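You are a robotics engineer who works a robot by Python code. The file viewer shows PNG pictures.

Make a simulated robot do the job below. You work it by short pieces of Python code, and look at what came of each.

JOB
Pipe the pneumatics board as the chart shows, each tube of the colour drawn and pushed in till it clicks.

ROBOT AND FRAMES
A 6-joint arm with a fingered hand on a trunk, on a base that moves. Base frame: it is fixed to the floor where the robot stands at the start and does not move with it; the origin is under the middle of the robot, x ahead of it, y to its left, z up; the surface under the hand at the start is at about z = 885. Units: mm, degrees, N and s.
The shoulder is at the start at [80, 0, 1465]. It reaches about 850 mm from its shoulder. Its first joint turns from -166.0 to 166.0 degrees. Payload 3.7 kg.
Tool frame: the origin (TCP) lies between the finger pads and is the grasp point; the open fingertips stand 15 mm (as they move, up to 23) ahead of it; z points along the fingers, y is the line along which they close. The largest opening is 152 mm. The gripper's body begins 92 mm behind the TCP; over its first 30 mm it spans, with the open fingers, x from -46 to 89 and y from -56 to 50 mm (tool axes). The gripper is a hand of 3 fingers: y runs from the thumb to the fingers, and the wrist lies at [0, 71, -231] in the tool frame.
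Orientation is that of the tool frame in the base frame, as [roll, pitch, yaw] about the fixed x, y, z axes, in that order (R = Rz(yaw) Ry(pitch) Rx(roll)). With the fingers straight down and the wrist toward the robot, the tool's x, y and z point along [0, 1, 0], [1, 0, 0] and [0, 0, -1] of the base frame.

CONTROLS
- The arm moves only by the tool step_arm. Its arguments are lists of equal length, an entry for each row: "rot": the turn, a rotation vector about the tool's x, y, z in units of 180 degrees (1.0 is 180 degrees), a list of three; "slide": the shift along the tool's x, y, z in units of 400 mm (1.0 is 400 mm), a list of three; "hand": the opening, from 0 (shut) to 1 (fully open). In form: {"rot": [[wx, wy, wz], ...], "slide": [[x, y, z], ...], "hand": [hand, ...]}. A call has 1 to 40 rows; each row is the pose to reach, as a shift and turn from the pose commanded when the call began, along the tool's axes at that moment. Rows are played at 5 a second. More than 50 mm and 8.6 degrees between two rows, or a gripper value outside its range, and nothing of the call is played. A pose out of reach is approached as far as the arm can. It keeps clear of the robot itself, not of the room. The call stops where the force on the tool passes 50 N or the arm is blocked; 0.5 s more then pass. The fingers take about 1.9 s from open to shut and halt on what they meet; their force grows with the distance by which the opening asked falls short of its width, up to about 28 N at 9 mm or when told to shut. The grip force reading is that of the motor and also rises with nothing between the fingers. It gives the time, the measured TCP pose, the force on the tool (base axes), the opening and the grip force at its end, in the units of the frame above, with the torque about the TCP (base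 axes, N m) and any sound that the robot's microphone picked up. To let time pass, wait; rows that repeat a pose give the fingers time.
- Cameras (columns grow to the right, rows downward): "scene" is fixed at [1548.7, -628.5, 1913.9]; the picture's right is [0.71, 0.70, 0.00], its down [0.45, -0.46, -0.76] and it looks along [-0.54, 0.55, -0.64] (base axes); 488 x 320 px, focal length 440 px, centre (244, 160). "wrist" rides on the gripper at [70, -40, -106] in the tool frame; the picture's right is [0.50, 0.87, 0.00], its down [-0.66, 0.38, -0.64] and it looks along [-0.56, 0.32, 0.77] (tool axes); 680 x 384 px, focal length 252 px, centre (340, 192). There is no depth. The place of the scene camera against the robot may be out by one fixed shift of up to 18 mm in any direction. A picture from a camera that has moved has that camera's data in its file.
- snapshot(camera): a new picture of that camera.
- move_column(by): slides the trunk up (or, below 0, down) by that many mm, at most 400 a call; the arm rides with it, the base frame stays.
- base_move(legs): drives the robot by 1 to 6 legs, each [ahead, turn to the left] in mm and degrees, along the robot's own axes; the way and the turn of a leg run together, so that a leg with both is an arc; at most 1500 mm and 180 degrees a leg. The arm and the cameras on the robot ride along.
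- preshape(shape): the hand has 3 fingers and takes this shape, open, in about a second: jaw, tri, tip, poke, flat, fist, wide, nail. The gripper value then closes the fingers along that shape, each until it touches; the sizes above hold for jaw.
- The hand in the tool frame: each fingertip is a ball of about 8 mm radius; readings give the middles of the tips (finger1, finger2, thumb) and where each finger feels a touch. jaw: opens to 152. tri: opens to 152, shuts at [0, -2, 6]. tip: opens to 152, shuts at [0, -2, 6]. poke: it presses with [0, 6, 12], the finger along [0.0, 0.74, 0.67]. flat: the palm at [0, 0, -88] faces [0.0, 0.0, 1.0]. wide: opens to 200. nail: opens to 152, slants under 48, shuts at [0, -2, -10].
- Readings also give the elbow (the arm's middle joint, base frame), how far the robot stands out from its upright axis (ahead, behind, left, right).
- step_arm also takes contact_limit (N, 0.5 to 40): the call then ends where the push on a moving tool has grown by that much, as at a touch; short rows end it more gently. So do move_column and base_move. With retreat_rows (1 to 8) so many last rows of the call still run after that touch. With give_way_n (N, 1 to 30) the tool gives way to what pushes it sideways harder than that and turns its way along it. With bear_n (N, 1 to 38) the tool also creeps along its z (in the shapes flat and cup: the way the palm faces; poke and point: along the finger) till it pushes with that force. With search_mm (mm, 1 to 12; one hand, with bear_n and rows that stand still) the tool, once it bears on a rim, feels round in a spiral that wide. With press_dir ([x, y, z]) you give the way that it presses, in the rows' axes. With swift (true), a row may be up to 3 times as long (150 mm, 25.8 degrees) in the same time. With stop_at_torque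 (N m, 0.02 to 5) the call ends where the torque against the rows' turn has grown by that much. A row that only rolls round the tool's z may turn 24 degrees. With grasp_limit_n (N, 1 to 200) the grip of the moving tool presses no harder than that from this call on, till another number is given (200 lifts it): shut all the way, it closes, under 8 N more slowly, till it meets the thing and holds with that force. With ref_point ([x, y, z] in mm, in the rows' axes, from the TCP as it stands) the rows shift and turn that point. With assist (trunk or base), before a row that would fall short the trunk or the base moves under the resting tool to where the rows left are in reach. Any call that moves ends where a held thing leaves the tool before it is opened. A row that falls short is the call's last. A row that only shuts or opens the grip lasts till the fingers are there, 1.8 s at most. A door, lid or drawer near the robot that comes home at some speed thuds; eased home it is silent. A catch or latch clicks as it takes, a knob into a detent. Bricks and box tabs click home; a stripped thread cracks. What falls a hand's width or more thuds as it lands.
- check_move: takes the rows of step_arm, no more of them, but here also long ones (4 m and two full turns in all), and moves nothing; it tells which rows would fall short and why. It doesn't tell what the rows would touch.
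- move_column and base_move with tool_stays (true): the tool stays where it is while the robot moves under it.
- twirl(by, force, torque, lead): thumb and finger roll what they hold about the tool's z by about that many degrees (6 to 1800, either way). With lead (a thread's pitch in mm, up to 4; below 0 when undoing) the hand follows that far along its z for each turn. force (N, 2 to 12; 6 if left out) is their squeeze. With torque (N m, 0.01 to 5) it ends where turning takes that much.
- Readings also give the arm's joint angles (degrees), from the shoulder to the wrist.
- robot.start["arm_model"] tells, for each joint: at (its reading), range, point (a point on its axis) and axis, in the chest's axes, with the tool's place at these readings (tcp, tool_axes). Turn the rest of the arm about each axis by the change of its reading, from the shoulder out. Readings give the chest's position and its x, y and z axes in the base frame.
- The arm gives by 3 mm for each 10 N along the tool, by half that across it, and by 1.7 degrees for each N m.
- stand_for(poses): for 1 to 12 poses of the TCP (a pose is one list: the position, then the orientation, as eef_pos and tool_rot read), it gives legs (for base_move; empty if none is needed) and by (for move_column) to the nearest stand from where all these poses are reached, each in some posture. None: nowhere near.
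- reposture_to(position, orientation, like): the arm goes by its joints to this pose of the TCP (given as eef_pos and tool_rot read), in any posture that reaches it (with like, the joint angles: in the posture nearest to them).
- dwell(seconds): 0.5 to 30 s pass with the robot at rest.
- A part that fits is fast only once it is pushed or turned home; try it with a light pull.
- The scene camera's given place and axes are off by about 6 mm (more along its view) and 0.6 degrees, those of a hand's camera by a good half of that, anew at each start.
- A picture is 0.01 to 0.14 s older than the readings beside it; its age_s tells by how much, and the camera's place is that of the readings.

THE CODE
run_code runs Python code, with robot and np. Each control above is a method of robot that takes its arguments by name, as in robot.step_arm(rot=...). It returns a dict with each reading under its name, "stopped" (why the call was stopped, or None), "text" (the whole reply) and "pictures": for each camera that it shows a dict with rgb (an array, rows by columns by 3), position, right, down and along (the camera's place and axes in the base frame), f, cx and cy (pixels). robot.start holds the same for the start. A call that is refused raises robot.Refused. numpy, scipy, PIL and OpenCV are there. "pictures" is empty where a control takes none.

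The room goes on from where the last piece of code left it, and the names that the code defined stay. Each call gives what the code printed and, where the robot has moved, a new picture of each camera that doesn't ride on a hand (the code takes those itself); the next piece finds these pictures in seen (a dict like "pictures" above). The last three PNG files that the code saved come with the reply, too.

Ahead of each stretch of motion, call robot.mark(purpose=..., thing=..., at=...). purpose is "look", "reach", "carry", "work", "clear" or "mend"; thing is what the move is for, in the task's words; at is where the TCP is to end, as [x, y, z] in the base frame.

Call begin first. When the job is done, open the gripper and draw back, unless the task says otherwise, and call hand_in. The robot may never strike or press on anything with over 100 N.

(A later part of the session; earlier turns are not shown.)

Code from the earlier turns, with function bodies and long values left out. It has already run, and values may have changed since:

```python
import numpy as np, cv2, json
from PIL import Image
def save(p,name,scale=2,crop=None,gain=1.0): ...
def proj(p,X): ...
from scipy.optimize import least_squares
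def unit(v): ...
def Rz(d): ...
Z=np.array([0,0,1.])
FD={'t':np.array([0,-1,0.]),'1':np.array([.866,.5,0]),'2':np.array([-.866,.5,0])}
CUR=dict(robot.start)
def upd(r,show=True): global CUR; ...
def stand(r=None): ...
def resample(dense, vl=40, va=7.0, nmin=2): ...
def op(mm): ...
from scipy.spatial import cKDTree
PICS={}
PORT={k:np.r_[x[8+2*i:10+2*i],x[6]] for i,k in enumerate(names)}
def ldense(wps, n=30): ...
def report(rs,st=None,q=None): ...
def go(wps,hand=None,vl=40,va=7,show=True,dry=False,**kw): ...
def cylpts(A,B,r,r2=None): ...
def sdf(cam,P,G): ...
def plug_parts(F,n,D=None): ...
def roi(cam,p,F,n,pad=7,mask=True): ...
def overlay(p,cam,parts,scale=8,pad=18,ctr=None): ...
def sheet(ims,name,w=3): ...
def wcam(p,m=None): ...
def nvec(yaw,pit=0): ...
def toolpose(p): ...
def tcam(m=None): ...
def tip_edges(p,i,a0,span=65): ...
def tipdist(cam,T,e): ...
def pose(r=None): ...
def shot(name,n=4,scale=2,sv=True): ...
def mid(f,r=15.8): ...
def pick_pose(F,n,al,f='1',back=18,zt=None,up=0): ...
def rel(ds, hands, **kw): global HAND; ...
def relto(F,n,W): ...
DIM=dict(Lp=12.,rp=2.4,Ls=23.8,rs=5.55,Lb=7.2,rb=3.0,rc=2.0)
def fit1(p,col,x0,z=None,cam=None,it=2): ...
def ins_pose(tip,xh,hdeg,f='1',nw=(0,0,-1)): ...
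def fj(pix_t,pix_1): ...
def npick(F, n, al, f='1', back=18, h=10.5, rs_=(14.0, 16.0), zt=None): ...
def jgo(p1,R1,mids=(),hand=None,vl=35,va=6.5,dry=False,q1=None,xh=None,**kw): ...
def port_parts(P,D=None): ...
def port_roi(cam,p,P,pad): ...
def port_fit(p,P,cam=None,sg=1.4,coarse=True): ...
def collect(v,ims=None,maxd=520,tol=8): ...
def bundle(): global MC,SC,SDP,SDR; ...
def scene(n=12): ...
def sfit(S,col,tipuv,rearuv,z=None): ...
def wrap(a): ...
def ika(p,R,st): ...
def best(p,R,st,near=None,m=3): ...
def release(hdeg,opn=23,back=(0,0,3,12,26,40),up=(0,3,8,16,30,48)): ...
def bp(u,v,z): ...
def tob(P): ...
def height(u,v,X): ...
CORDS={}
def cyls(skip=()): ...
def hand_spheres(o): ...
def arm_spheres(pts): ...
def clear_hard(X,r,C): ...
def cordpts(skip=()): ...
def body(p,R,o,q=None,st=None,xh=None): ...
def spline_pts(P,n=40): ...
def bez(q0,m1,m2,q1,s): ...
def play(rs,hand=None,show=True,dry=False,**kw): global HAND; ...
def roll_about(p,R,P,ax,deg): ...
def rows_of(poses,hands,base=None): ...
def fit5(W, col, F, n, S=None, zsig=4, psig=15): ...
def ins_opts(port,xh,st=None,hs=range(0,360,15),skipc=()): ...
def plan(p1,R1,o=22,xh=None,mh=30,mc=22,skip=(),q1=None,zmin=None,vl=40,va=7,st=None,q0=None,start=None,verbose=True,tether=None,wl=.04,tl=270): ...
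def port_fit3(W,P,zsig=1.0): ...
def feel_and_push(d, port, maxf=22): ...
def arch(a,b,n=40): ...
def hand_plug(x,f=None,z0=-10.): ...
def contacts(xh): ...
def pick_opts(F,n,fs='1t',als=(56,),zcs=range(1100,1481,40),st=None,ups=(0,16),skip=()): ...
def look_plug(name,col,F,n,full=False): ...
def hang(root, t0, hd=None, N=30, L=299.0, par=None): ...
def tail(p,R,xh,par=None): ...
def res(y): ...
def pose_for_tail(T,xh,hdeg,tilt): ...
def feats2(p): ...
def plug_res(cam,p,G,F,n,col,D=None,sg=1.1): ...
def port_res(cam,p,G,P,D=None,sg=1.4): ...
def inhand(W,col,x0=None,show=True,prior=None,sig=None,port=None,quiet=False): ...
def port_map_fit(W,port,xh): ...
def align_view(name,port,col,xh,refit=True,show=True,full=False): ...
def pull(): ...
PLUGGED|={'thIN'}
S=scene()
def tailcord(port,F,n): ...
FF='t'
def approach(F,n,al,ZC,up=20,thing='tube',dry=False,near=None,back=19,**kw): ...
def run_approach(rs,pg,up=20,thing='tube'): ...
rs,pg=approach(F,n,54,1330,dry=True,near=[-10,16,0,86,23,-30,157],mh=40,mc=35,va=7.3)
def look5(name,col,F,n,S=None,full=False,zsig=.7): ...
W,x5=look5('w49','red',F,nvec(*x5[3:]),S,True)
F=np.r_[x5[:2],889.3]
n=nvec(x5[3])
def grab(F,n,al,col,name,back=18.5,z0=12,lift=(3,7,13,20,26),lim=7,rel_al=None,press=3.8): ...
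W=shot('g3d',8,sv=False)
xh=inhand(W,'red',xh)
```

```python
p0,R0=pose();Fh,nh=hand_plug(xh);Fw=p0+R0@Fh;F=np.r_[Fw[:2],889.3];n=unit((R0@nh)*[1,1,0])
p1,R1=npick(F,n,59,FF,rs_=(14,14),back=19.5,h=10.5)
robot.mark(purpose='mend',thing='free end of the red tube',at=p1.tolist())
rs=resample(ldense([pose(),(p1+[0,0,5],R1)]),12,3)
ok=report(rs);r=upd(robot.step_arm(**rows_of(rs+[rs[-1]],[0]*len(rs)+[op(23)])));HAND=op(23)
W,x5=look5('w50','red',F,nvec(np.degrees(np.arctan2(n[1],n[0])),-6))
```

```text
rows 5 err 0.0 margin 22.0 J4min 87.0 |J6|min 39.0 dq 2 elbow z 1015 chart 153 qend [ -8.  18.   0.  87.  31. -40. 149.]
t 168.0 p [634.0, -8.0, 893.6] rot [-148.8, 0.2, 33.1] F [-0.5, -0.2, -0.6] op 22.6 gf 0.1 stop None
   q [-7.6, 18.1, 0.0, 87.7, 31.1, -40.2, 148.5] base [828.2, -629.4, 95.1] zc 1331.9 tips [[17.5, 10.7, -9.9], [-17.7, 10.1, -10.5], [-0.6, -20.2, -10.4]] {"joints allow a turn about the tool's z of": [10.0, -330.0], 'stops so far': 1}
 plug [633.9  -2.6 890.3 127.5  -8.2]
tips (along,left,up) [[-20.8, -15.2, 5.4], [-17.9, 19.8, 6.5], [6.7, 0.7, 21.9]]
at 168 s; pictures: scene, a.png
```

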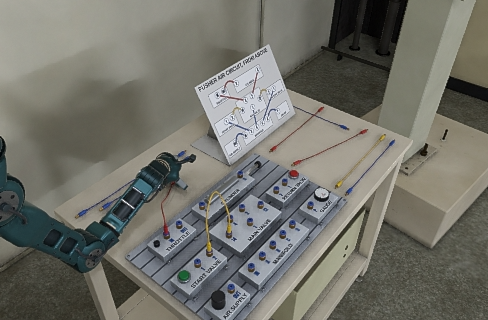

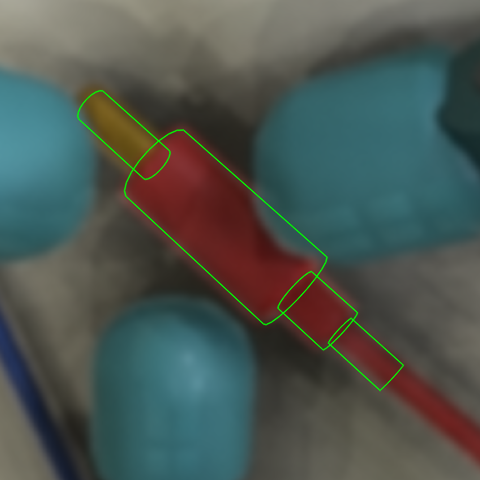

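```python
x=fit1(W,'red',[x5[0],x5[1],123]);print(x);F=np.r_[x[:2],889.3];n=nvec(x[2]);relto(F,n,W)
xh=grab(F,n,59,'red','g4',back=19.5,z0=2,press=4.5,lim=6)
```

```text
[632.98754989  -2.36551918 122.61427787]
tips (along,left,up) [[-20.1, -17.6, 6.4], [-20.2, 17.6, 7.4], [6.0, 0.7, 22.9]]
rows 5 err 0.0 margin 23.0 J4min 86.0 |J6|min 38.0 dq 0 elbow z 1017 chart 155 qend [ -8.  18.   0.  86.  32. -38. 147.]
tips (along,left,up) [[-21.3, -14.5, 5.6], [-21.6, 20.1, 5.7], [4.5, 2.9, 21.1]]
touch [None, [-34.1, 39.2, -4.3], None]
  stopped in row 5:  [-1.2, -0.6, 0.9]
t 170.9 p [635.2, -9.7, 889.8] rot [-148.8, -0.1, 32.5] F [-0.6, -0.5, 6.4] op 12.2 gf 6.0 stop None
   q [-7.8, 17.6, 0.0, 87.7, 30.2, -39.3, 149.1] base [828.2, -629.4, 95.1] zc 1330.5 tips [[12.1, 6.8, -9.7], [-13.2, 7.5, -10.0], [0.4, -12.1, -11.8]] {'mean force': [-0.34, -0.74, 6.35], 'touch': [[4.6, 7.8, -4.9], [-6.1, 8.8, -5.4], [0.7, -6.1, -3.6]], "joints allow a turn about the tool's z of": [10.0, -340.0], 'stops so far': 1}
tips (along,left,up) [[-19.1, -10.8, 5.6], [-19.8, 14.5, 5.5], [-4.0, 0.9, 17.2]]
touch [[-17.5, -3.3, 1.0], [-18.6, 7.4, 0.9], [-4.9, 0.6, 7.1]]
t 172.4 p [635.8, -10.4, 914.1] rot [-149.0, -0.2, 32.6] F [0.0, 0.4, -0.7] op 12.0 gf 5.8 stop None
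   q [-7.8, 18.2, 0.0, 91.9, 27.5, -43.6, 152.5] base [828.2, -629.4, 95.1] zc 1331.5 tips [[10.8, 6.9, -9.7], [-13.2, 7.5, -10.0], [-0.7, -10.6, -11.4]] {'touch': [[5.8, 7.1, -5.4], [-6.5, 9.5, -5.1], [-0.2, -6.2, -5.7]], "joints allow a turn about the tool's z of": [10.0, -140.0], 'stops so far': 1}
in hand [-0.4 -2.6 20.1 52.9 -0.7] tip [ -0.8 -17.   11.4]
 tips(along,lat,up) [[-20.0, 11.2, 2.4], [-20.3, -12.8, 2.3], [-6.9, -0.1, 14.3]] touch [[-17.5, 6.3, -1.2], [-19.1, -6.1, -2.8], [-7.0, 0.4, 7.1]]
at 172 s; pictures: scene, a.png
```

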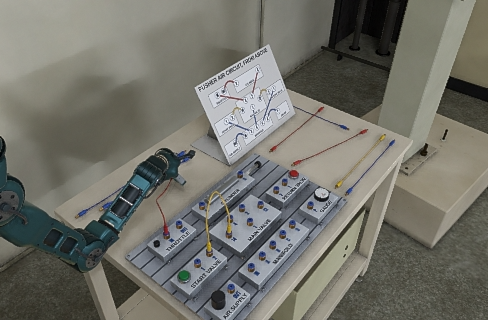

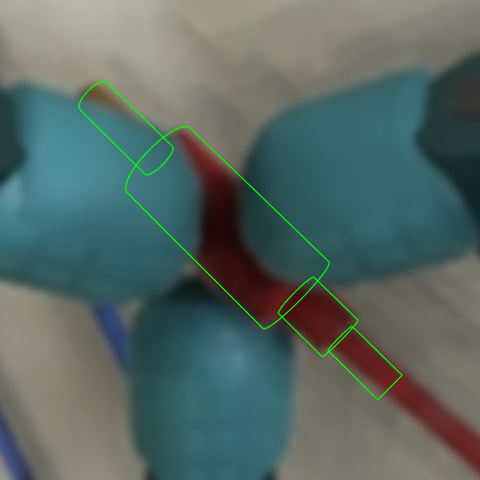

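```python
HH=350;xp=np.array([0,-2,20,47,0.])
p1,R1=ins_pose(PORT['m4']+[0,0,22],xp,HH)
rs=plan(p1,R1,o=10,xh=xp,skip=('R1',),mh=35,mc=20,vl=28,va=5.5,tether='thIN')
robot.mark(purpose='carry',thing='free end of the red tube',at=p1.tolist())
r=play(rs,grasp_limit_n=14)
W,xh,X,d=align_view('w51','m4','red',xp,full=True)
```

```text
cost 6.0 q1 [   3.   51.    0.   57.   -7. -110.   99.] rows 20
 p [[636, -11, 914], [649, 19, 931], [678, 44, 950], [721, 62, 969], [770, 69, 985], [820, 64, 997], [866, 46, 1001], [901, 17, 997], [923, -24, 985]]
 hard [23, 35, 47, 59, 63, 57, 36, 38, 47, 44, 35, 21] cord [178, 177, 175, 168, 162, 155, 146, 138, 121, 90, 61, 36] tether 267
rows 20 err 0.0 margin 5.0 J4min 57.0 |J6|min 45.0 dq 4 elbow z 1024 chart 86 qend [   3.   51.    0.   57.   -7. -110.   99.]
t 176.8 p [920.7, -22.9, 985.3] rot [132.6, 0.1, 79.9] F [-0.3, 0.6, -0.3] op 10.2 gf 14.4 stop None
   q [3.1, 51.2, 0.0, 57.1, -7.6, -109.8, 99.5] base [828.2, -629.4, 95.1] zc 1331.5 tips [[11.6, 5.6, -10.3], [-13.0, 7.2, -11.2], [-0.1, -9.9, -12.6]] {'touch': [[5.0, 6.7, -7.8], [-5.6, 7.2, -7.3], [-1.1, -4.7, -5.2]], "joints allow a turn about the tool's z of": [80.0, -30.0], 'stops so far': 1}
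in hand [-0.2  1.3 27.4 43.5  1.3] tip [  0.7 -21.1  17.7]
 tips(along,lat,up) [[-26.4, 11.8, -0.1], [-28.7, -12.7, -0.6], [-17.7, -0.1, 12.8]] touch [[-25.5, 5.2, -2.6], [-25.7, -5.4, -3.3], [-15.9, -1.1, 3.9]]
 port [922.9 -23.6 942.4] 0.14 map [922.4 -23.9 942.6] tip-port [-2.8  1.7 15. ] n [ 0.069  0.009 -0.998] eef-cam [-0.6 -0.1  0.4]
at 177 s; pictures: scene, a.png
```

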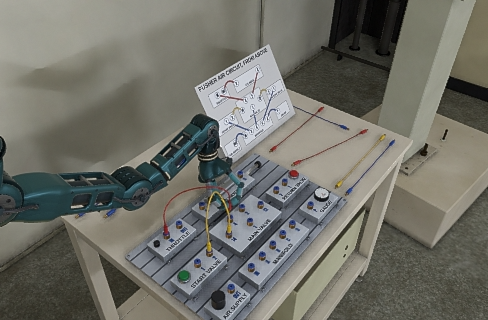

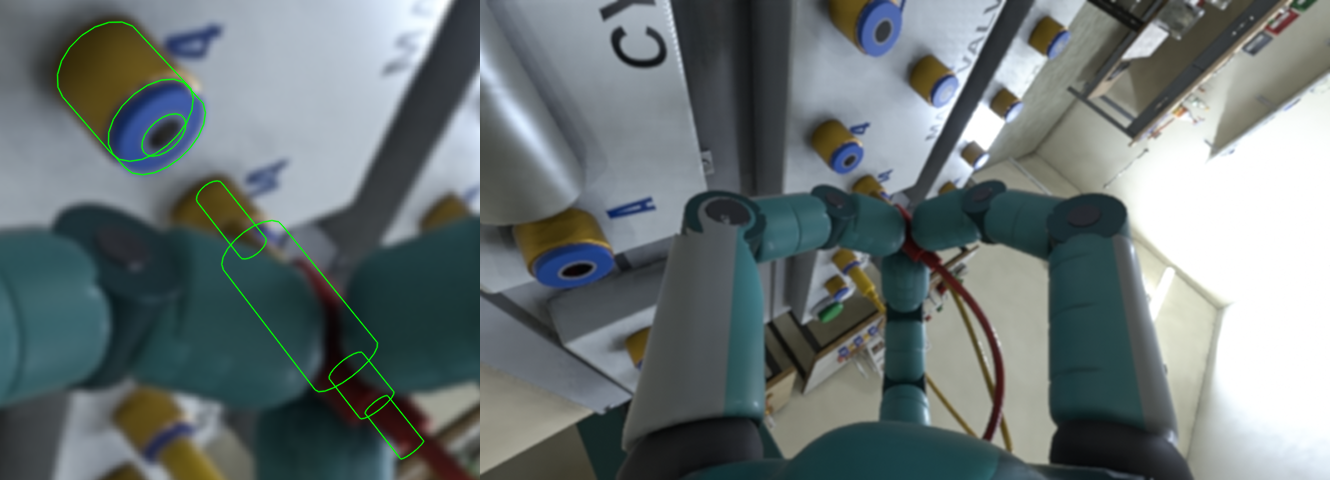

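```python
def bgmask(W,G,m=2.5):
    cam=wcam(W);k=np.ones(len(G),bool)
    for nm,P in PORT.items():
        if (P-cam['position'])@cam['along']<30: continue
        parts=[np.vstack(port_parts(P)[:2])]
        if nm in PLUGGED: parts.append(cylpts(P,P+31*Z,5.5))
        if np.min(np.linalg.norm(G-proj(cam,P),axis=1))>70: continue
        for Q in parts: k&=sdf(cam,Q,G+.5)>m
    return k
def inhand(W,col,x0=None,show=True,prior=None,sig=None,port=None,quiet=False):
    f=FF;cam=tcam();T=np.array(W['r']['fingertips']);e=np.cross(Z,FD[f]);side=[i for i in range(3) if i!={'1':0,'2':1,'t':2}[f]]
    TC=[np.array(t) for t in W['r'].get('touch',[]) if t is not None and np.linalg.norm(np.array(t)-[0,0,-5])<16]
    pr=np.array(prior if prior is not None else x0,float);pr[0]=.1+T[side].mean(0)@e*.5;pr[1]=-2.5;pr[4]=0;sig=np.array([.25,2,2.5,12,.6])
    x=pr.copy() if x0 is None else np.array(x0,float)
    def rs_(x,G,sg):
        Fh,nh=hand_plug(x);o=[plug_res(cam,W,G,Fh,nh,col,sg=sg)/.25,(x-pr)/sig]
        if TC: o.append([(np.linalg.norm(np.cross(t-Fh,nh))-5.7)/.8 for t in TC])
        return np.concatenate(o)
    for sg,pad in ((3,11),(1.55,6),(1.55,6)):
        G=roi(cam,W,*hand_plug(x),pad);G=G[bgmask(W,G)]
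        so=least_squares(rs_,x,x_scale=[1,1,1,3,3],args=(G,sg));x=so.x
    Fh,nh=hand_plug(x)
    if not quiet: print('in hand',x.round(1),'tip',(Fh+nh*DIM['Lp']).round(1))
    if show: sheet([overlay(W,cam,plug_parts(Fh,nh))],'a.png')
    return x
xh=inhand(W,'red',xp,show=False);contacts(xh)
W2_=dict(W);W2_['f32']=np.clip(W['f32']*2.2,0,255)
Image.fromarray(np.hstack([overlay(W2_,tcam(),plug_parts(*hand_plug(xh))),overlay(W2_,tcam(),[cylpts(np.array([0,-15,13.]),np.array([0,-15,13.1]),.1),cylpts(np.array([0,30,-30.]),np.array([0,30,-30.1]),.1)],pad=4)])).save('a.png')
```

```text
in hand [-0.3 -0.6 19.7 45.4 -0.1] tip [ -0.4 -15.1  12.7]
 tips(along,lat,up) [[-18.9, 11.9, 1.8], [-20.7, -12.7, 1.4], [-9.5, 0.3, 14.4]] touch [[-17.9, 5.3, -0.7], [-17.9, -5.3, -1.4], [-8.0, -0.7, 5.4]]
at 177 s; pictures: a.png
```

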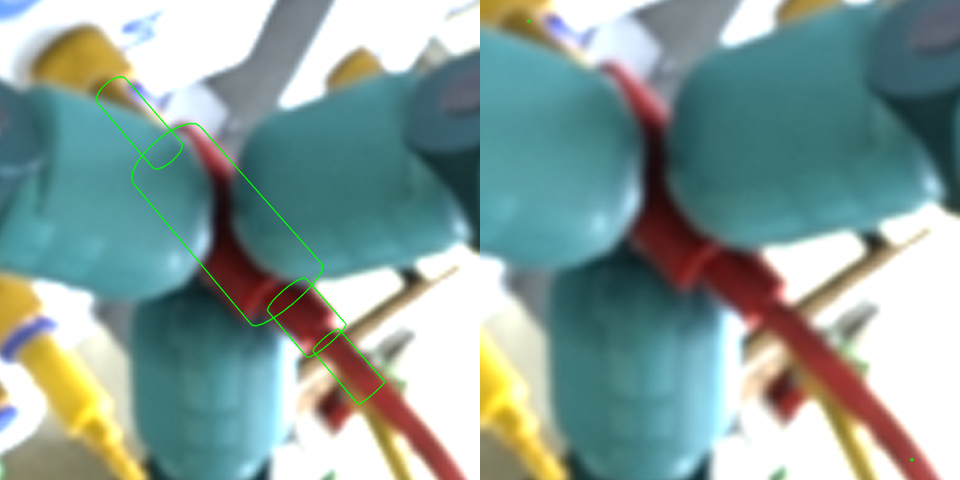

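```python
X,_,_=port_map_fit(W,'m4',xh)
r=go([ins_pose(X+[0,0,6],xh,HH)],vl=12,va=4)
W,xh,X,d=align_view('w52','m4','red',xh)
```

```text
rows 4 err 0.0 margin 6.0 J4min 56.0 |J6|min 107.0 dq 1 elbow z 1140 chart 189 qend [   4.   50.    0.   56.   -6. -107.  100.]
t 178.1 p [923.9, -25.8, 968.4] rot [134.4, -0.5, 79.9] F [0.6, -0.1, -0.5] op 10.0 gf 14.1 stop None
   q [4.0, 49.8, 0.0, 57.1, -5.8, -107.5, 99.4] base [828.2, -629.4, 95.1] zc 1331.5 tips [[10.9, 5.9, -10.5], [-13.0, 7.2, -11.2], [-0.1, -9.9, -12.6]] {'touch': [[5.1, 6.1, -8.1], [-5.2, 6.8, -8.2], [-0.5, -5.3, -6.2]], "joints allow a turn about the tool's z of": [80.0, -30.0], 'stops so far': 1}
in hand [-0.4  0.2 20.4 46.6 -0.1] tip [ -0.5 -16.7  12. ]
 tips(along,lat,up) [[-19.9, 11.3, 0.9], [-21.3, -12.6, 0.5], [-9.9, 0.4, 13.3]] touch [[-18.4, 5.6, -1.0], [-19.0, -4.7, -1.4], [-8.8, -0.0, 5.5]]
 port [923.1 -23.  942.6] 0.12 map [922.4 -23.9 942.6] tip-port [-1.3  0.3  5.1] n [-0.018  0.009 -1.   ] eef-cam [-1.  -2.8  0.4]
at 178 s; pictures: scene, a.png
```

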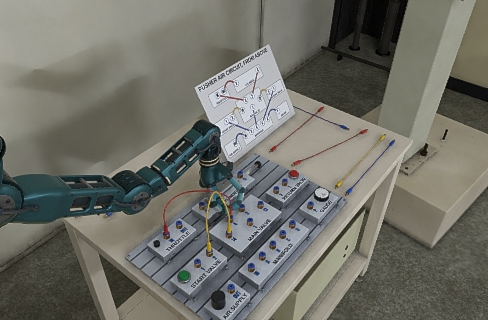

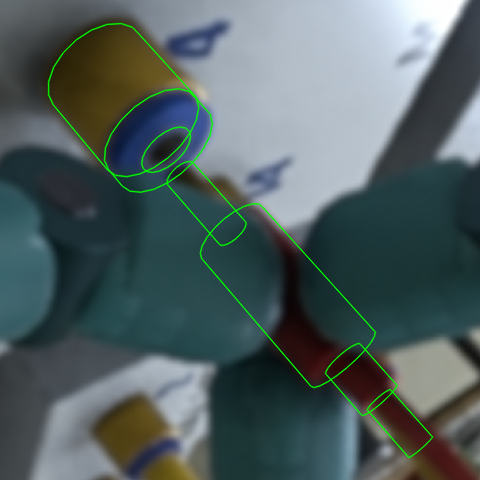

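```python
ok=feel_and_push(np.array([-.8,.3,5.4]),'m4');print(ok)
if ok: pull()
```

```text
t 179.5 p [926.1, -24.9, 963.5] rot [134.4, -0.5, 80.0] F [0.0, 0.7, 0.1] op 10.1 gf 19.6 stop stopped in row 5: the force on the tool changed by as much as was asked; the commanded pose now lies on the row's line, as far along as the tool got
   q [4.1, 49.5, 0.0, 56.8, -5.8, -106.9, 99.4] base [828.2, -629.4, 95.1] zc 1331.4 tips [[10.9, 5.9, -10.5], [-13.0, 7.2, -11.2], [-0.4, -8.0, -14.4]] {'touch': [[4.6, 6.3, -8.9], [-6.1, 6.8, -8.0], [-0.7, -3.5, -8.8]], "joints allow a turn about the tool's z of": [80.0, -30.0], 'stops so far': 1, 'stopped in row 5': "the force on the tool changed by as much as was asked; the commanded pose now lies on the row's line, as far along as the tool got"}
  depth -0.5
  NOT IN
False
at 179 s; pictures: scene
```

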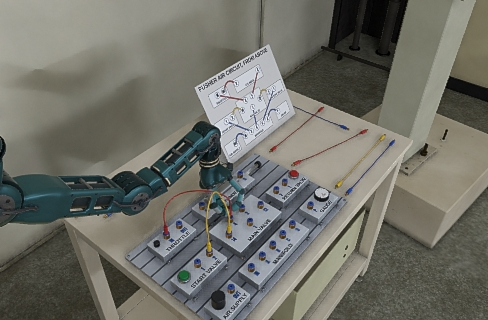

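```python
W,xh2,X,d=align_view('w53','m4','red',xh,show=False)
Fh,nh=hand_plug(xh2);parts=list(port_parts(X))+list(plug_parts(W['tp']+W['tR']@Fh,W['tR']@nh))
W2_=dict(W);W2_['f32']=np.clip(W['f32']*2.0,0,255)
save(W,'a.png',12,(290,130,375,215),2.0);save(PICS['w52'],'b.png',12,(290,130,375,215),2.0)
print((proj(wcam(W),[X,W['tp']+W['tR']@(Fh+12*nh)])-[290,130])*12)
```

```text
in hand [-0.5 -0.1 19.8 49.2  0. ] tip [ -0.5 -17.   10.8]
 tips(along,lat,up) [[-19.3, 11.4, 1.2], [-20.7, -12.5, 0.9], [-11.3, 0.1, 13.2]] touch [[-18.5, 5.1, -0.3], [-18.3, -5.6, -1.3], [-11.1, -0.2, 6.0]]
 port [922.7 -23.1 942.3] 0.13 map [922.4 -23.9 942.6] tip-port [-0.8 -1.   1.1] n [-0.061  0.017 -0.998] eef-cam [ 0.1 -0.5  0.4]
[[282.76308549 277.22103001]
 [276.07595331 312.56940906]]
at 179 s; pictures: a.png, b.png
```

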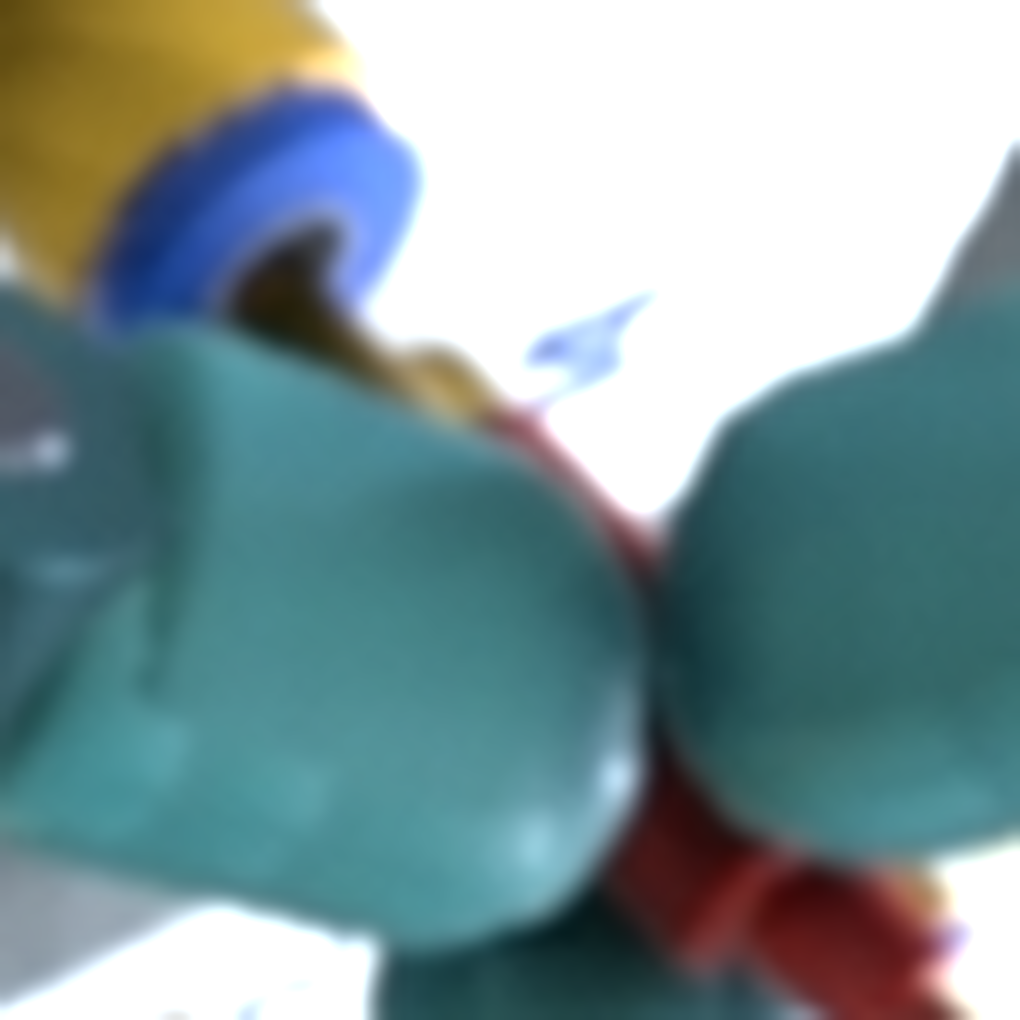

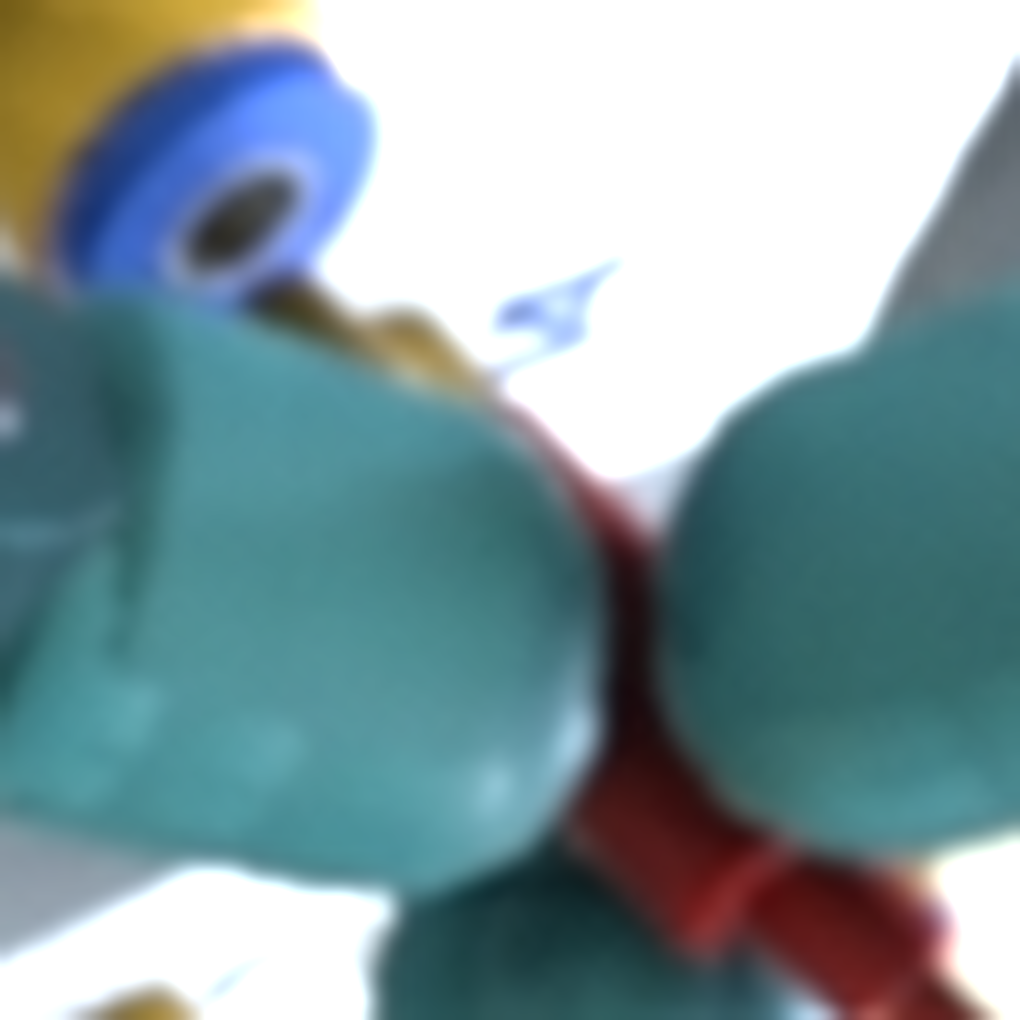

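```python
import inspect
print(pose())
```

```text
(array([926.01355992, -24.39735401, 963.13108951]), array([[ 0.17622187,  0.68816544,  0.70382823],
       [ 0.98433397, -0.12733549, -0.12195204],
       [ 0.00569913,  0.71429266, -0.69982392]]))
at 179 s; pictures: none, as the robot has not moved
```

```python
W,xh2,X,d=align_view('w54','m4','red',xh2,full=True)
print(CUR['text'])
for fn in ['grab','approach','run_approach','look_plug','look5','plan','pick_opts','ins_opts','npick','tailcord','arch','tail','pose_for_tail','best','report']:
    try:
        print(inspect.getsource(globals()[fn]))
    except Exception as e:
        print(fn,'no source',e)
```

```text
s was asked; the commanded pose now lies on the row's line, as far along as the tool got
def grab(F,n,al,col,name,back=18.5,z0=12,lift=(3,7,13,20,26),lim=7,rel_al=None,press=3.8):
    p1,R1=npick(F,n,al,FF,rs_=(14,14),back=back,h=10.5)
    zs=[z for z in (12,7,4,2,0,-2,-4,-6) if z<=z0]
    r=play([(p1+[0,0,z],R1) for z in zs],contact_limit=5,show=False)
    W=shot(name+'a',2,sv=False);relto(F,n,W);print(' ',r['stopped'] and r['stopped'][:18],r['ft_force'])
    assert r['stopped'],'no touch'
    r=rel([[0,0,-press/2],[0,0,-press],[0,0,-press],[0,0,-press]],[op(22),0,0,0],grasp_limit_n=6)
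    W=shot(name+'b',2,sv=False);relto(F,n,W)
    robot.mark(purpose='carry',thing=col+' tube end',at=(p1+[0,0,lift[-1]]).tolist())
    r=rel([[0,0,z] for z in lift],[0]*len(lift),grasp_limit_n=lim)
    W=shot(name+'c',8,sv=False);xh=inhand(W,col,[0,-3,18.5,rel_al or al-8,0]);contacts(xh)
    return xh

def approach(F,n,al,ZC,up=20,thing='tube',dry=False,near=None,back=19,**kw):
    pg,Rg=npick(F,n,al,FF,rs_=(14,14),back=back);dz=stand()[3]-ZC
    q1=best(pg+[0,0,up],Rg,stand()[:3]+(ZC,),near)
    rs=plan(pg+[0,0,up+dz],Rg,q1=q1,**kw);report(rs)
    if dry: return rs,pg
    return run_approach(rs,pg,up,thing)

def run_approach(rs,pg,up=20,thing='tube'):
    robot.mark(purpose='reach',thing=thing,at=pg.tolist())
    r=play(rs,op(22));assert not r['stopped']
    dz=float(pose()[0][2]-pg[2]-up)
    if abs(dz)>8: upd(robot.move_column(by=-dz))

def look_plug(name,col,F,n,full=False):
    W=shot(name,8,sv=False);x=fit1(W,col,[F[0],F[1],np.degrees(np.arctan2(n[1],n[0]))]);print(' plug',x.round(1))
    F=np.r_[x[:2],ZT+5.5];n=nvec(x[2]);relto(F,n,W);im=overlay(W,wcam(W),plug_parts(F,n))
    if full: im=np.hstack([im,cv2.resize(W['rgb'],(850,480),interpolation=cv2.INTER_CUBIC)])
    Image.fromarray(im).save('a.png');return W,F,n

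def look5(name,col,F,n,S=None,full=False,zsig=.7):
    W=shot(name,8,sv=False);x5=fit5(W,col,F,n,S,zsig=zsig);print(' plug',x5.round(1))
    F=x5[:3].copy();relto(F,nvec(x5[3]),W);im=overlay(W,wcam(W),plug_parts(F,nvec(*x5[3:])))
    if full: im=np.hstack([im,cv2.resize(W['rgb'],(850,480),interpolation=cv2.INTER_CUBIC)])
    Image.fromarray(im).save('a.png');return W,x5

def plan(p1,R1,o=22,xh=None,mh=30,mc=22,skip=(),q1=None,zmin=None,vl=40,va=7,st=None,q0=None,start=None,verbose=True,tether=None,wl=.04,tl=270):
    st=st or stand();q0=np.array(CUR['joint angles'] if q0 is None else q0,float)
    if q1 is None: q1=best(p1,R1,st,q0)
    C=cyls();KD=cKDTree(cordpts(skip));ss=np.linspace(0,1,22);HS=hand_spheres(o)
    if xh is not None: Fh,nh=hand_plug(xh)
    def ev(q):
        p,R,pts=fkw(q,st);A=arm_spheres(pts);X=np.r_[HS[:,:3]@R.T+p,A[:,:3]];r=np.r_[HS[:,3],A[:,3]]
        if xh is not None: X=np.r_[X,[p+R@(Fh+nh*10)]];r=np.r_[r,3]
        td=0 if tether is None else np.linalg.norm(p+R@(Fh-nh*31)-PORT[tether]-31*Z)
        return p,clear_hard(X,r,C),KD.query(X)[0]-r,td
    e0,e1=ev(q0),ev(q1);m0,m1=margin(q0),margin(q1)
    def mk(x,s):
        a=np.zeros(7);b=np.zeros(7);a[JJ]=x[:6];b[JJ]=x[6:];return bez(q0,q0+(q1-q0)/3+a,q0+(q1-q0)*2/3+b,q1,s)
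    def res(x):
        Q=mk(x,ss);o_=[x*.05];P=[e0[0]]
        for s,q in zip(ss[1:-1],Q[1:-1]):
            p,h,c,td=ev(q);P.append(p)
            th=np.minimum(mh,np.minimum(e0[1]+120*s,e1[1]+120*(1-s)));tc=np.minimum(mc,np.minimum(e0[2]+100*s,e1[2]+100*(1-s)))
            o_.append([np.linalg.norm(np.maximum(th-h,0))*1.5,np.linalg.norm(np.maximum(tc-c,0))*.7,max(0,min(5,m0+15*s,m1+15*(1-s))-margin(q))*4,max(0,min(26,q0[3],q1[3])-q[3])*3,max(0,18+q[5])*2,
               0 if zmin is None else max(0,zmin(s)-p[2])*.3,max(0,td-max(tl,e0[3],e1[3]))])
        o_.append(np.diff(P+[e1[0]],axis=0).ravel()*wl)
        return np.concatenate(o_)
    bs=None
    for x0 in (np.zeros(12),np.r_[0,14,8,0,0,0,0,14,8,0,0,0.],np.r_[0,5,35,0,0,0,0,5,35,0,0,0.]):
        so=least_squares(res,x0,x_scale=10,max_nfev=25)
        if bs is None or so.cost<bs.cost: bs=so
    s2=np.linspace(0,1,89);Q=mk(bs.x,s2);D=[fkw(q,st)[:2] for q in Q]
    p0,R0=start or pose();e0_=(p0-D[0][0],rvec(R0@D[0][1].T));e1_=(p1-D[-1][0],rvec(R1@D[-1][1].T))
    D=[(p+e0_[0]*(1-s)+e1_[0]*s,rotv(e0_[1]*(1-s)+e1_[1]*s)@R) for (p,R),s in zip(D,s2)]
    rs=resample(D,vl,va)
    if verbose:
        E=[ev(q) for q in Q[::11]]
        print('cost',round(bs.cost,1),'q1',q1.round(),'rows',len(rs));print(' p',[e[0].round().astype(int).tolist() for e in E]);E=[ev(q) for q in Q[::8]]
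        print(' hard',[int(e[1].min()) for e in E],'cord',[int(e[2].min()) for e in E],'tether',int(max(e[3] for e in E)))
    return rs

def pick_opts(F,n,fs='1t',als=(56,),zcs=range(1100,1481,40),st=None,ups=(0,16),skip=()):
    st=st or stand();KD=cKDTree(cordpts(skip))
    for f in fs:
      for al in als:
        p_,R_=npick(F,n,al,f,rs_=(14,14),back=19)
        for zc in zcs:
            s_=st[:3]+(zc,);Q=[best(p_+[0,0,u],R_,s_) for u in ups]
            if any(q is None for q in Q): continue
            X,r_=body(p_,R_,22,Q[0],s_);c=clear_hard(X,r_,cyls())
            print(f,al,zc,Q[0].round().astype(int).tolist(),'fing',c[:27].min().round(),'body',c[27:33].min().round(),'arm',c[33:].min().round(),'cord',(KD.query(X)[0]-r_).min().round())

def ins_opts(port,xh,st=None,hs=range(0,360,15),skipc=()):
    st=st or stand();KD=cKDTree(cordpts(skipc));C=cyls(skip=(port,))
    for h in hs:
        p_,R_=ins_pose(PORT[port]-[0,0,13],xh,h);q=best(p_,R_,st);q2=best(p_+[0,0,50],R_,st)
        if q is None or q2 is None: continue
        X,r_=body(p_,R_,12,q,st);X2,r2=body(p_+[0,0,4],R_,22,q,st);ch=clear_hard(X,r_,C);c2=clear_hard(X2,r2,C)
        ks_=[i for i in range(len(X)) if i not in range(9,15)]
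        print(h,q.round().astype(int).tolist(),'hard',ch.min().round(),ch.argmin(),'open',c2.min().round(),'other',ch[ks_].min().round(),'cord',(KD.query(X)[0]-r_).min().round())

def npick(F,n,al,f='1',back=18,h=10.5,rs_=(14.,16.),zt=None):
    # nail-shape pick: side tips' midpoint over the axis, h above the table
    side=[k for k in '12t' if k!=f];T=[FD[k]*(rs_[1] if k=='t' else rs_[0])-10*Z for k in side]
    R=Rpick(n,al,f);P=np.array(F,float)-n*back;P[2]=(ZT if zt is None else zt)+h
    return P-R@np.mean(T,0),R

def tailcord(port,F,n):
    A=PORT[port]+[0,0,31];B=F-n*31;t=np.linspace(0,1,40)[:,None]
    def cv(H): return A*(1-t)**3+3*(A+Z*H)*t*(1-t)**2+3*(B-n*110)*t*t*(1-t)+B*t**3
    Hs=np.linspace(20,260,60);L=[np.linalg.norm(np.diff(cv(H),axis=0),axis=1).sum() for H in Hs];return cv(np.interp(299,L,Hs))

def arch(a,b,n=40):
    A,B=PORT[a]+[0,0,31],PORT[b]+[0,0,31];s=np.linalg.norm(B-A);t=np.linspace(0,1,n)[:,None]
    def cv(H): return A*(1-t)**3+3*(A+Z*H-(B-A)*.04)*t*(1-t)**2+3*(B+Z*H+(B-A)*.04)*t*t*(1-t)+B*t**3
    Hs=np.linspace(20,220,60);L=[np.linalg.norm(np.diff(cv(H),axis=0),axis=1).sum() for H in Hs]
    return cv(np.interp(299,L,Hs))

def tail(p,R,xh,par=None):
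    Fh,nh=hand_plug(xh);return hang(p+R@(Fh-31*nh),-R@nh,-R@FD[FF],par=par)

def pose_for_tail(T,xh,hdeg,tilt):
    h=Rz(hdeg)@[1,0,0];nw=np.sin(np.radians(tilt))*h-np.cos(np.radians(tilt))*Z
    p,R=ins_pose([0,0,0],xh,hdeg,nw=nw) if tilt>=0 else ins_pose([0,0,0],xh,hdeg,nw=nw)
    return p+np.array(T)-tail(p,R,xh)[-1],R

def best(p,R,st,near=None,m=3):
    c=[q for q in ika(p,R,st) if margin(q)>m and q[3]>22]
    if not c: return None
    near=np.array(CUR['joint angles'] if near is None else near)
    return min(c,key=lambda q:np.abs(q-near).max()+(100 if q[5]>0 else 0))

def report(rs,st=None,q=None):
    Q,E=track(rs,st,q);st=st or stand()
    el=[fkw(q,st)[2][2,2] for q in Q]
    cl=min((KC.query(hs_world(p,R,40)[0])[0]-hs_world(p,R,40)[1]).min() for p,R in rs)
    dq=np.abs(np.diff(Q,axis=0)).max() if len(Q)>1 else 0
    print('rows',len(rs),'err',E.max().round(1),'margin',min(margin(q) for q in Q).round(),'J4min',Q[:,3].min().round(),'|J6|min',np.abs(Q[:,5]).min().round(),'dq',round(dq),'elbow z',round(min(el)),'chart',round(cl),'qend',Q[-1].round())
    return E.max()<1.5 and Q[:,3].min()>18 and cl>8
at 179 s; pictures: a.png
```

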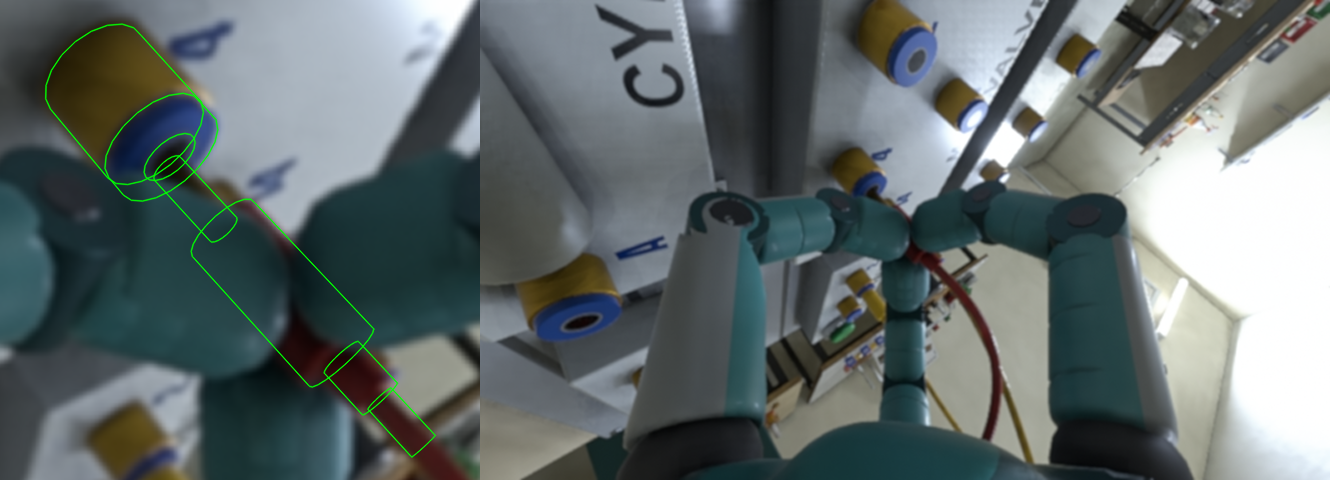

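```python
print(xh2,X,d)
print(CUR['text'][:1500])
im=W['rgb'][105:225,270:390]
im=np.clip((im/255.)**0.7*255,0,255).astype(np.uint8)
Image.fromarray(cv2.resize(im,(960,960),interpolation=cv2.INTER_CUBIC)).save('a.png')
print(DIM)
```

```text
[-5.02027377e-01 -7.52815930e-02  1.98057779e+01  4.92074425e+01
  2.36567124e-02] [922.65566252 -23.05812179 942.32234914] [-0.82096672 -0.9734258   1.05773117]
clock: 179.5
eef_pos: [926.1, -24.9, 963.5]
tool_rot: [134.4, -0.5, 80.0]
ft_force: [0.0, 0.7, 0.1]
moment: [0.0, -0.03, 0.0]
opening: 10.1
gripper_force: 19.6
shape: nail
fingertips: [[10.9, 5.9, -10.5], [-13.0, 7.2, -11.2], [-0.4, -8.0, -14.4]]
touch: [[4.6, 6.3, -8.9], [-6.1, 6.8, -8.0], [-0.7, -3.5, -8.8]]
joint angles: [4.1, 49.5, 0.0, 56.8, -5.8, -106.9, 99.4]
elbow: [816.3, -269.9, 1136.1]
joints allow a turn about the tool's z of: [80.0, -30.0]
trunk travel left (down, up): [-691.0, 149.0]
robot x, y, heading: [828.2, -629.4, 95.1]
stands out: [716.0, 268.0, 304.0, 304.0]
chest position: [827.0, -628.1, 1331.4]
chest axes: [[-0.087, 0.9962, 0.0002], [-0.9962, -0.087, 0.0], [0.0, -0.0002, 1.0]]
stops so far: 1
stopped in row 5: the force on the tool changed by as much as was asked; the commanded pose now lies on the row's line, as far along as the tool got
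{'Lp': 12.0, 'rp': 2.4, 'Ls': 23.8, 'rs': 5.55, 'Lb': 7.2, 'rb': 3.0, 'rc': 2.0}
at 179 s; pictures: a.png
```

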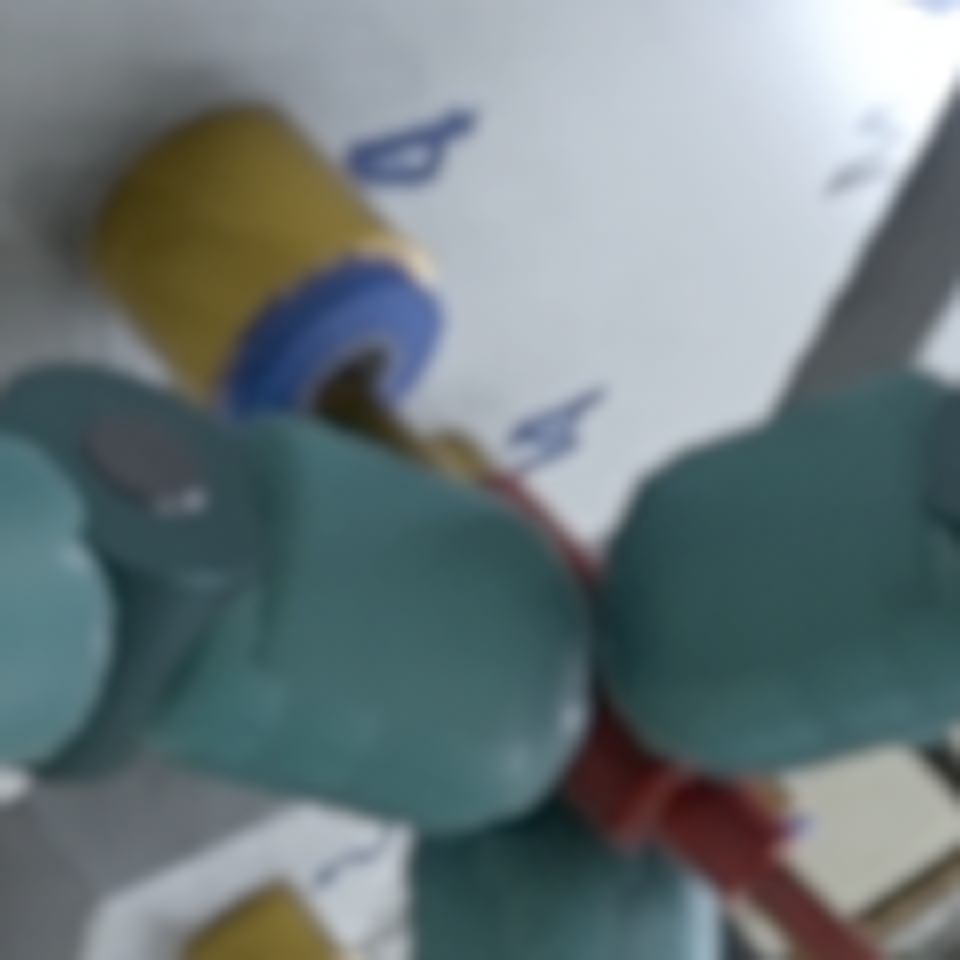

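```python
ok=feel_and_push(np.array([-.7,-.7,1.]),'m4')
print(ok)
W=shot('w55',8,sv=False)
im=W['rgb'][85:245,260:420]
im=np.clip((im/255.)**0.7*255,0,255).astype(np.uint8)
Image.fromarray(cv2.resize(im,(800,800),interpolation=cv2.INTER_CUBIC)).save('a.png')
```

```text
t 181.2 p [926.3, -24.1, 957.2] rot [134.6, -0.3, 79.9] F [-1.0, 0.9, -0.7] op 10.1 gf 20.0 stop stopped in row 5: the force on the tool changed by as much as was asked; the commanded pose now lies on the row's line, as far along as the tool got
   q [4.2, 49.7, 0.0, 55.0, -5.5, -105.3, 99.5] base [828.2, -629.4, 95.1] zc 1331.4 tips [[10.9, 5.9, -10.5], [-13.0, 7.2, -11.2], [-0.4, -8.0, -14.4]] {'touch': [[5.8, 5.9, -9.2], [-5.4, 6.7, -7.7], [0.6, -3.6, -7.9]], "joints allow a turn about the tool's z of": [80.0, -30.0], 'stops so far': 1, 'stopped in row 5': "the force on the tool changed by as much as was asked; the commanded pose now lies on the row's line, as far along as the tool got"}
  depth 5.7
t 183.1 p [924.7, -23.9, 949.6] rot [134.5, -0.7, 79.6] F [-0.4, 0.2, 12.1] op 11.5 gf 20.4 stop None
   q [4.2, 49.5, 0.0, 53.6, -5.6, -103.4, 99.7] base [828.2, -629.4, 95.1] zc 1330.9 tips [[10.9, 6.1, -11.6], [-11.7, 6.9, -11.9], [0.3, -8.2, -14.6]] {'touch': [[4.4, 5.5, -9.1], [-6.0, 6.8, -9.5], [0.7, -4.4, -8.3]], "joints allow a turn about the tool's z of": [80.0, -30.0], 'heard': 'snap', 'stops so far': 1}
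  depth 12.8 heard snap
True
at 183 s; pictures: scene, a.png
```

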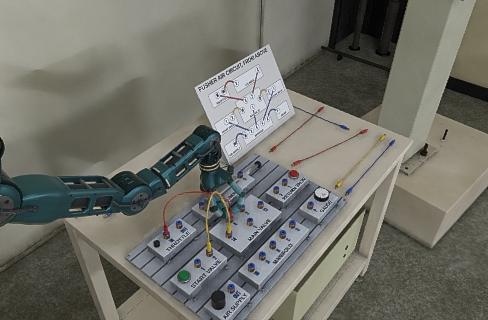

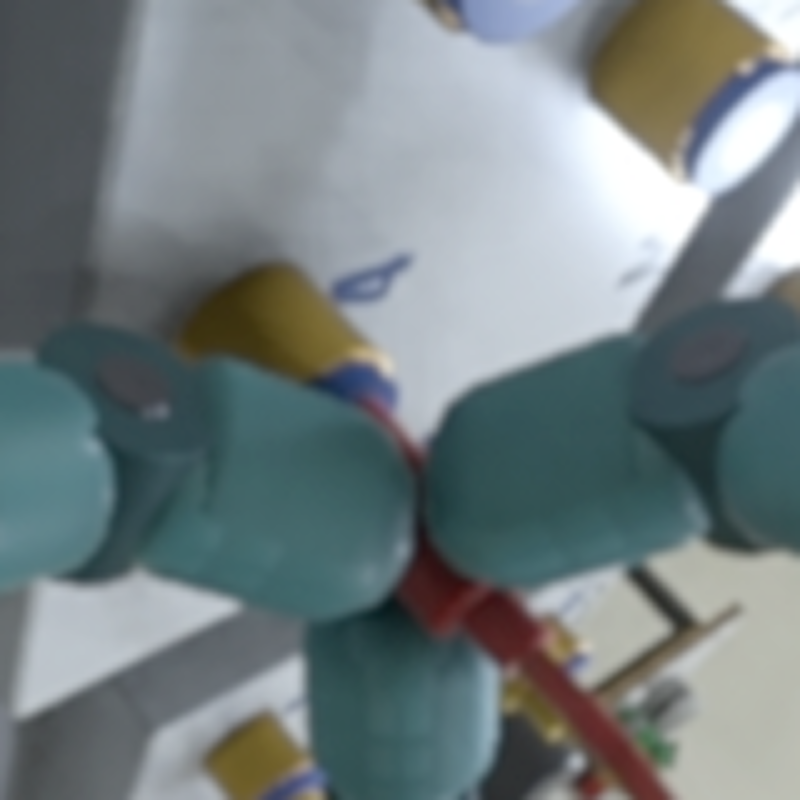

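```python
r=pull()
p,R=pose();h=Rz(HH)@[1,0,0]
for back,up in (((0,0,3,12,26,40),(0,3,6,11,18,28)),((0,0,3,12,26,45,70),(0,3,6,11,18,28,38))):
    rs=[(p-h*b+Z*(u-1.5),R) for b,u in zip(back,up)]
    report(rs)
```

```text
t 184.4 p [924.4, -23.8, 950.0] rot [134.6, -0.3, 79.8] F [-3.1, 2.7, -1.7] op 11.2 gf 20.3 stop None
   q [4.2, 49.4, 0.0, 54.4, -5.4, -104.4, 99.6] base [828.2, -629.4, 95.1] zc 1331.2 tips [[11.5, 5.5, -10.6], [-11.7, 6.9, -11.9], [0.0, -8.7, -13.2]] {'mean force': [-1.62, 2.12, -0.95], 'touch': [[5.3, 5.7, -9.5], [-6.2, 6.4, -8.7], [-0.5, -3.6, -7.7]], "joints allow a turn about the tool's z of": [80.0, -30.0], 'stops so far': 1}
  pull [-1.62, 2.12, -0.95]
rows 6 err 0.0 margin 9.0 J4min 53.0 |J6|min 103.0 dq 1 elbow z 1136 chart 160 qend [   0.   53.    0.   53.   -5. -106.  104.]
rows 7 err 0.0 margin 9.0 J4min 49.0 |J6|min 103.0 dq 3 elbow z 1136 chart 140 qend [  -3.   55.    0.   49.   -5. -106.  107.]
at 184 s; pictures: scene
```

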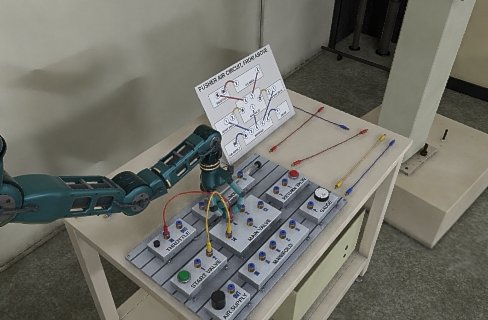

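```python
r=rel([[0,0,z] for z in (2,3.5,3.5,3.5)],[0]*4);print(r['mean force'])
```

```text
t 185.7 p [925.0, -23.5, 950.9] rot [134.7, -0.1, 79.8] F [-1.1, 1.8, -6.1] op 11.2 gf 20.0 stop None
   q [4.2, 49.3, 0.0, 54.8, -5.4, -104.8, 99.5] base [828.2, -629.4, 95.1] zc 1331.0 tips [[11.5, 5.5, -10.6], [-11.7, 6.9, -11.9], [0.0, -8.7, -13.2]] {'mean force': [-1.72, 2.34, -6.36], 'touch': [[4.6, 6.7, -9.0], [-6.2, 6.8, -8.5], [0.4, -4.8, -6.6]], "joints allow a turn about the tool's z of": [80.0, -30.0], 'stops so far': 1}
[-1.72, 2.34, -6.36]
at 186 s; pictures: scene
```

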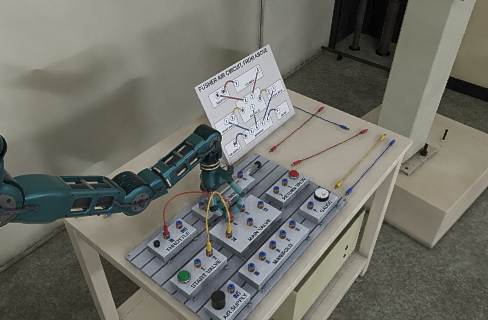

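```python
PLUGGED|={'m4'};CORDS['R1']=arch('thIN','m4')
p,R=pose();h=Rz(HH)@[1,0,0];KD=cKDTree(CORDS['R1'])
back=(0,0,3,12,26,45,68);up=(0,2,5,11,19,30,44)
for b,u in zip(back,up):
    pp=p-h*b+Z*(u-2.5);X,r_=body(pp,R,23);c=clear_hard(X,r_,cyls(skip=('m4',)))
    print(b,u,c.min().round(),c.argmin(),(KD.query(X)[0]-r_).min().round(),(KD.query(X)[0]-r_).argmin())
release(HH,23,back,[u-1 for u in up])
W=shot('w56',4,sv=False);Image.fromarray(cv2.resize(W['rgb'],(1360,768),interpolation=cv2.INTER_CUBIC)).save('a.png')
```

```text
0 0 1.0 3 11.0 18
0 2 3.0 3 10.0 18
3 5 2.0 5 8.0 18
12 11 -3.0 5 10.0 18
26 19 2.0 4 21.0 18
45 30 11.0 2 36.0 23
68 44 24.0 2 51.0 22
t 187.6 p [857.4, -12.4, 996.0] rot [134.5, -0.4, 79.9] F [-0.4, -1.2, -0.5] op 22.7 gf 0.0 stop None
   q [-2.6, 55.3, 0.0, 52.0, -5.5, -108.5, 106.1] base [828.2, -629.4, 95.1] zc 1330.8 tips [[17.4, 10.2, -9.6], [-16.6, 9.7, -9.8], [-0.4, -20.4, -9.9]] {"joints allow a turn about the tool's z of": [80.0, -20.0], 'stops so far': 1}
at 188 s; pictures: scene, a.png
```

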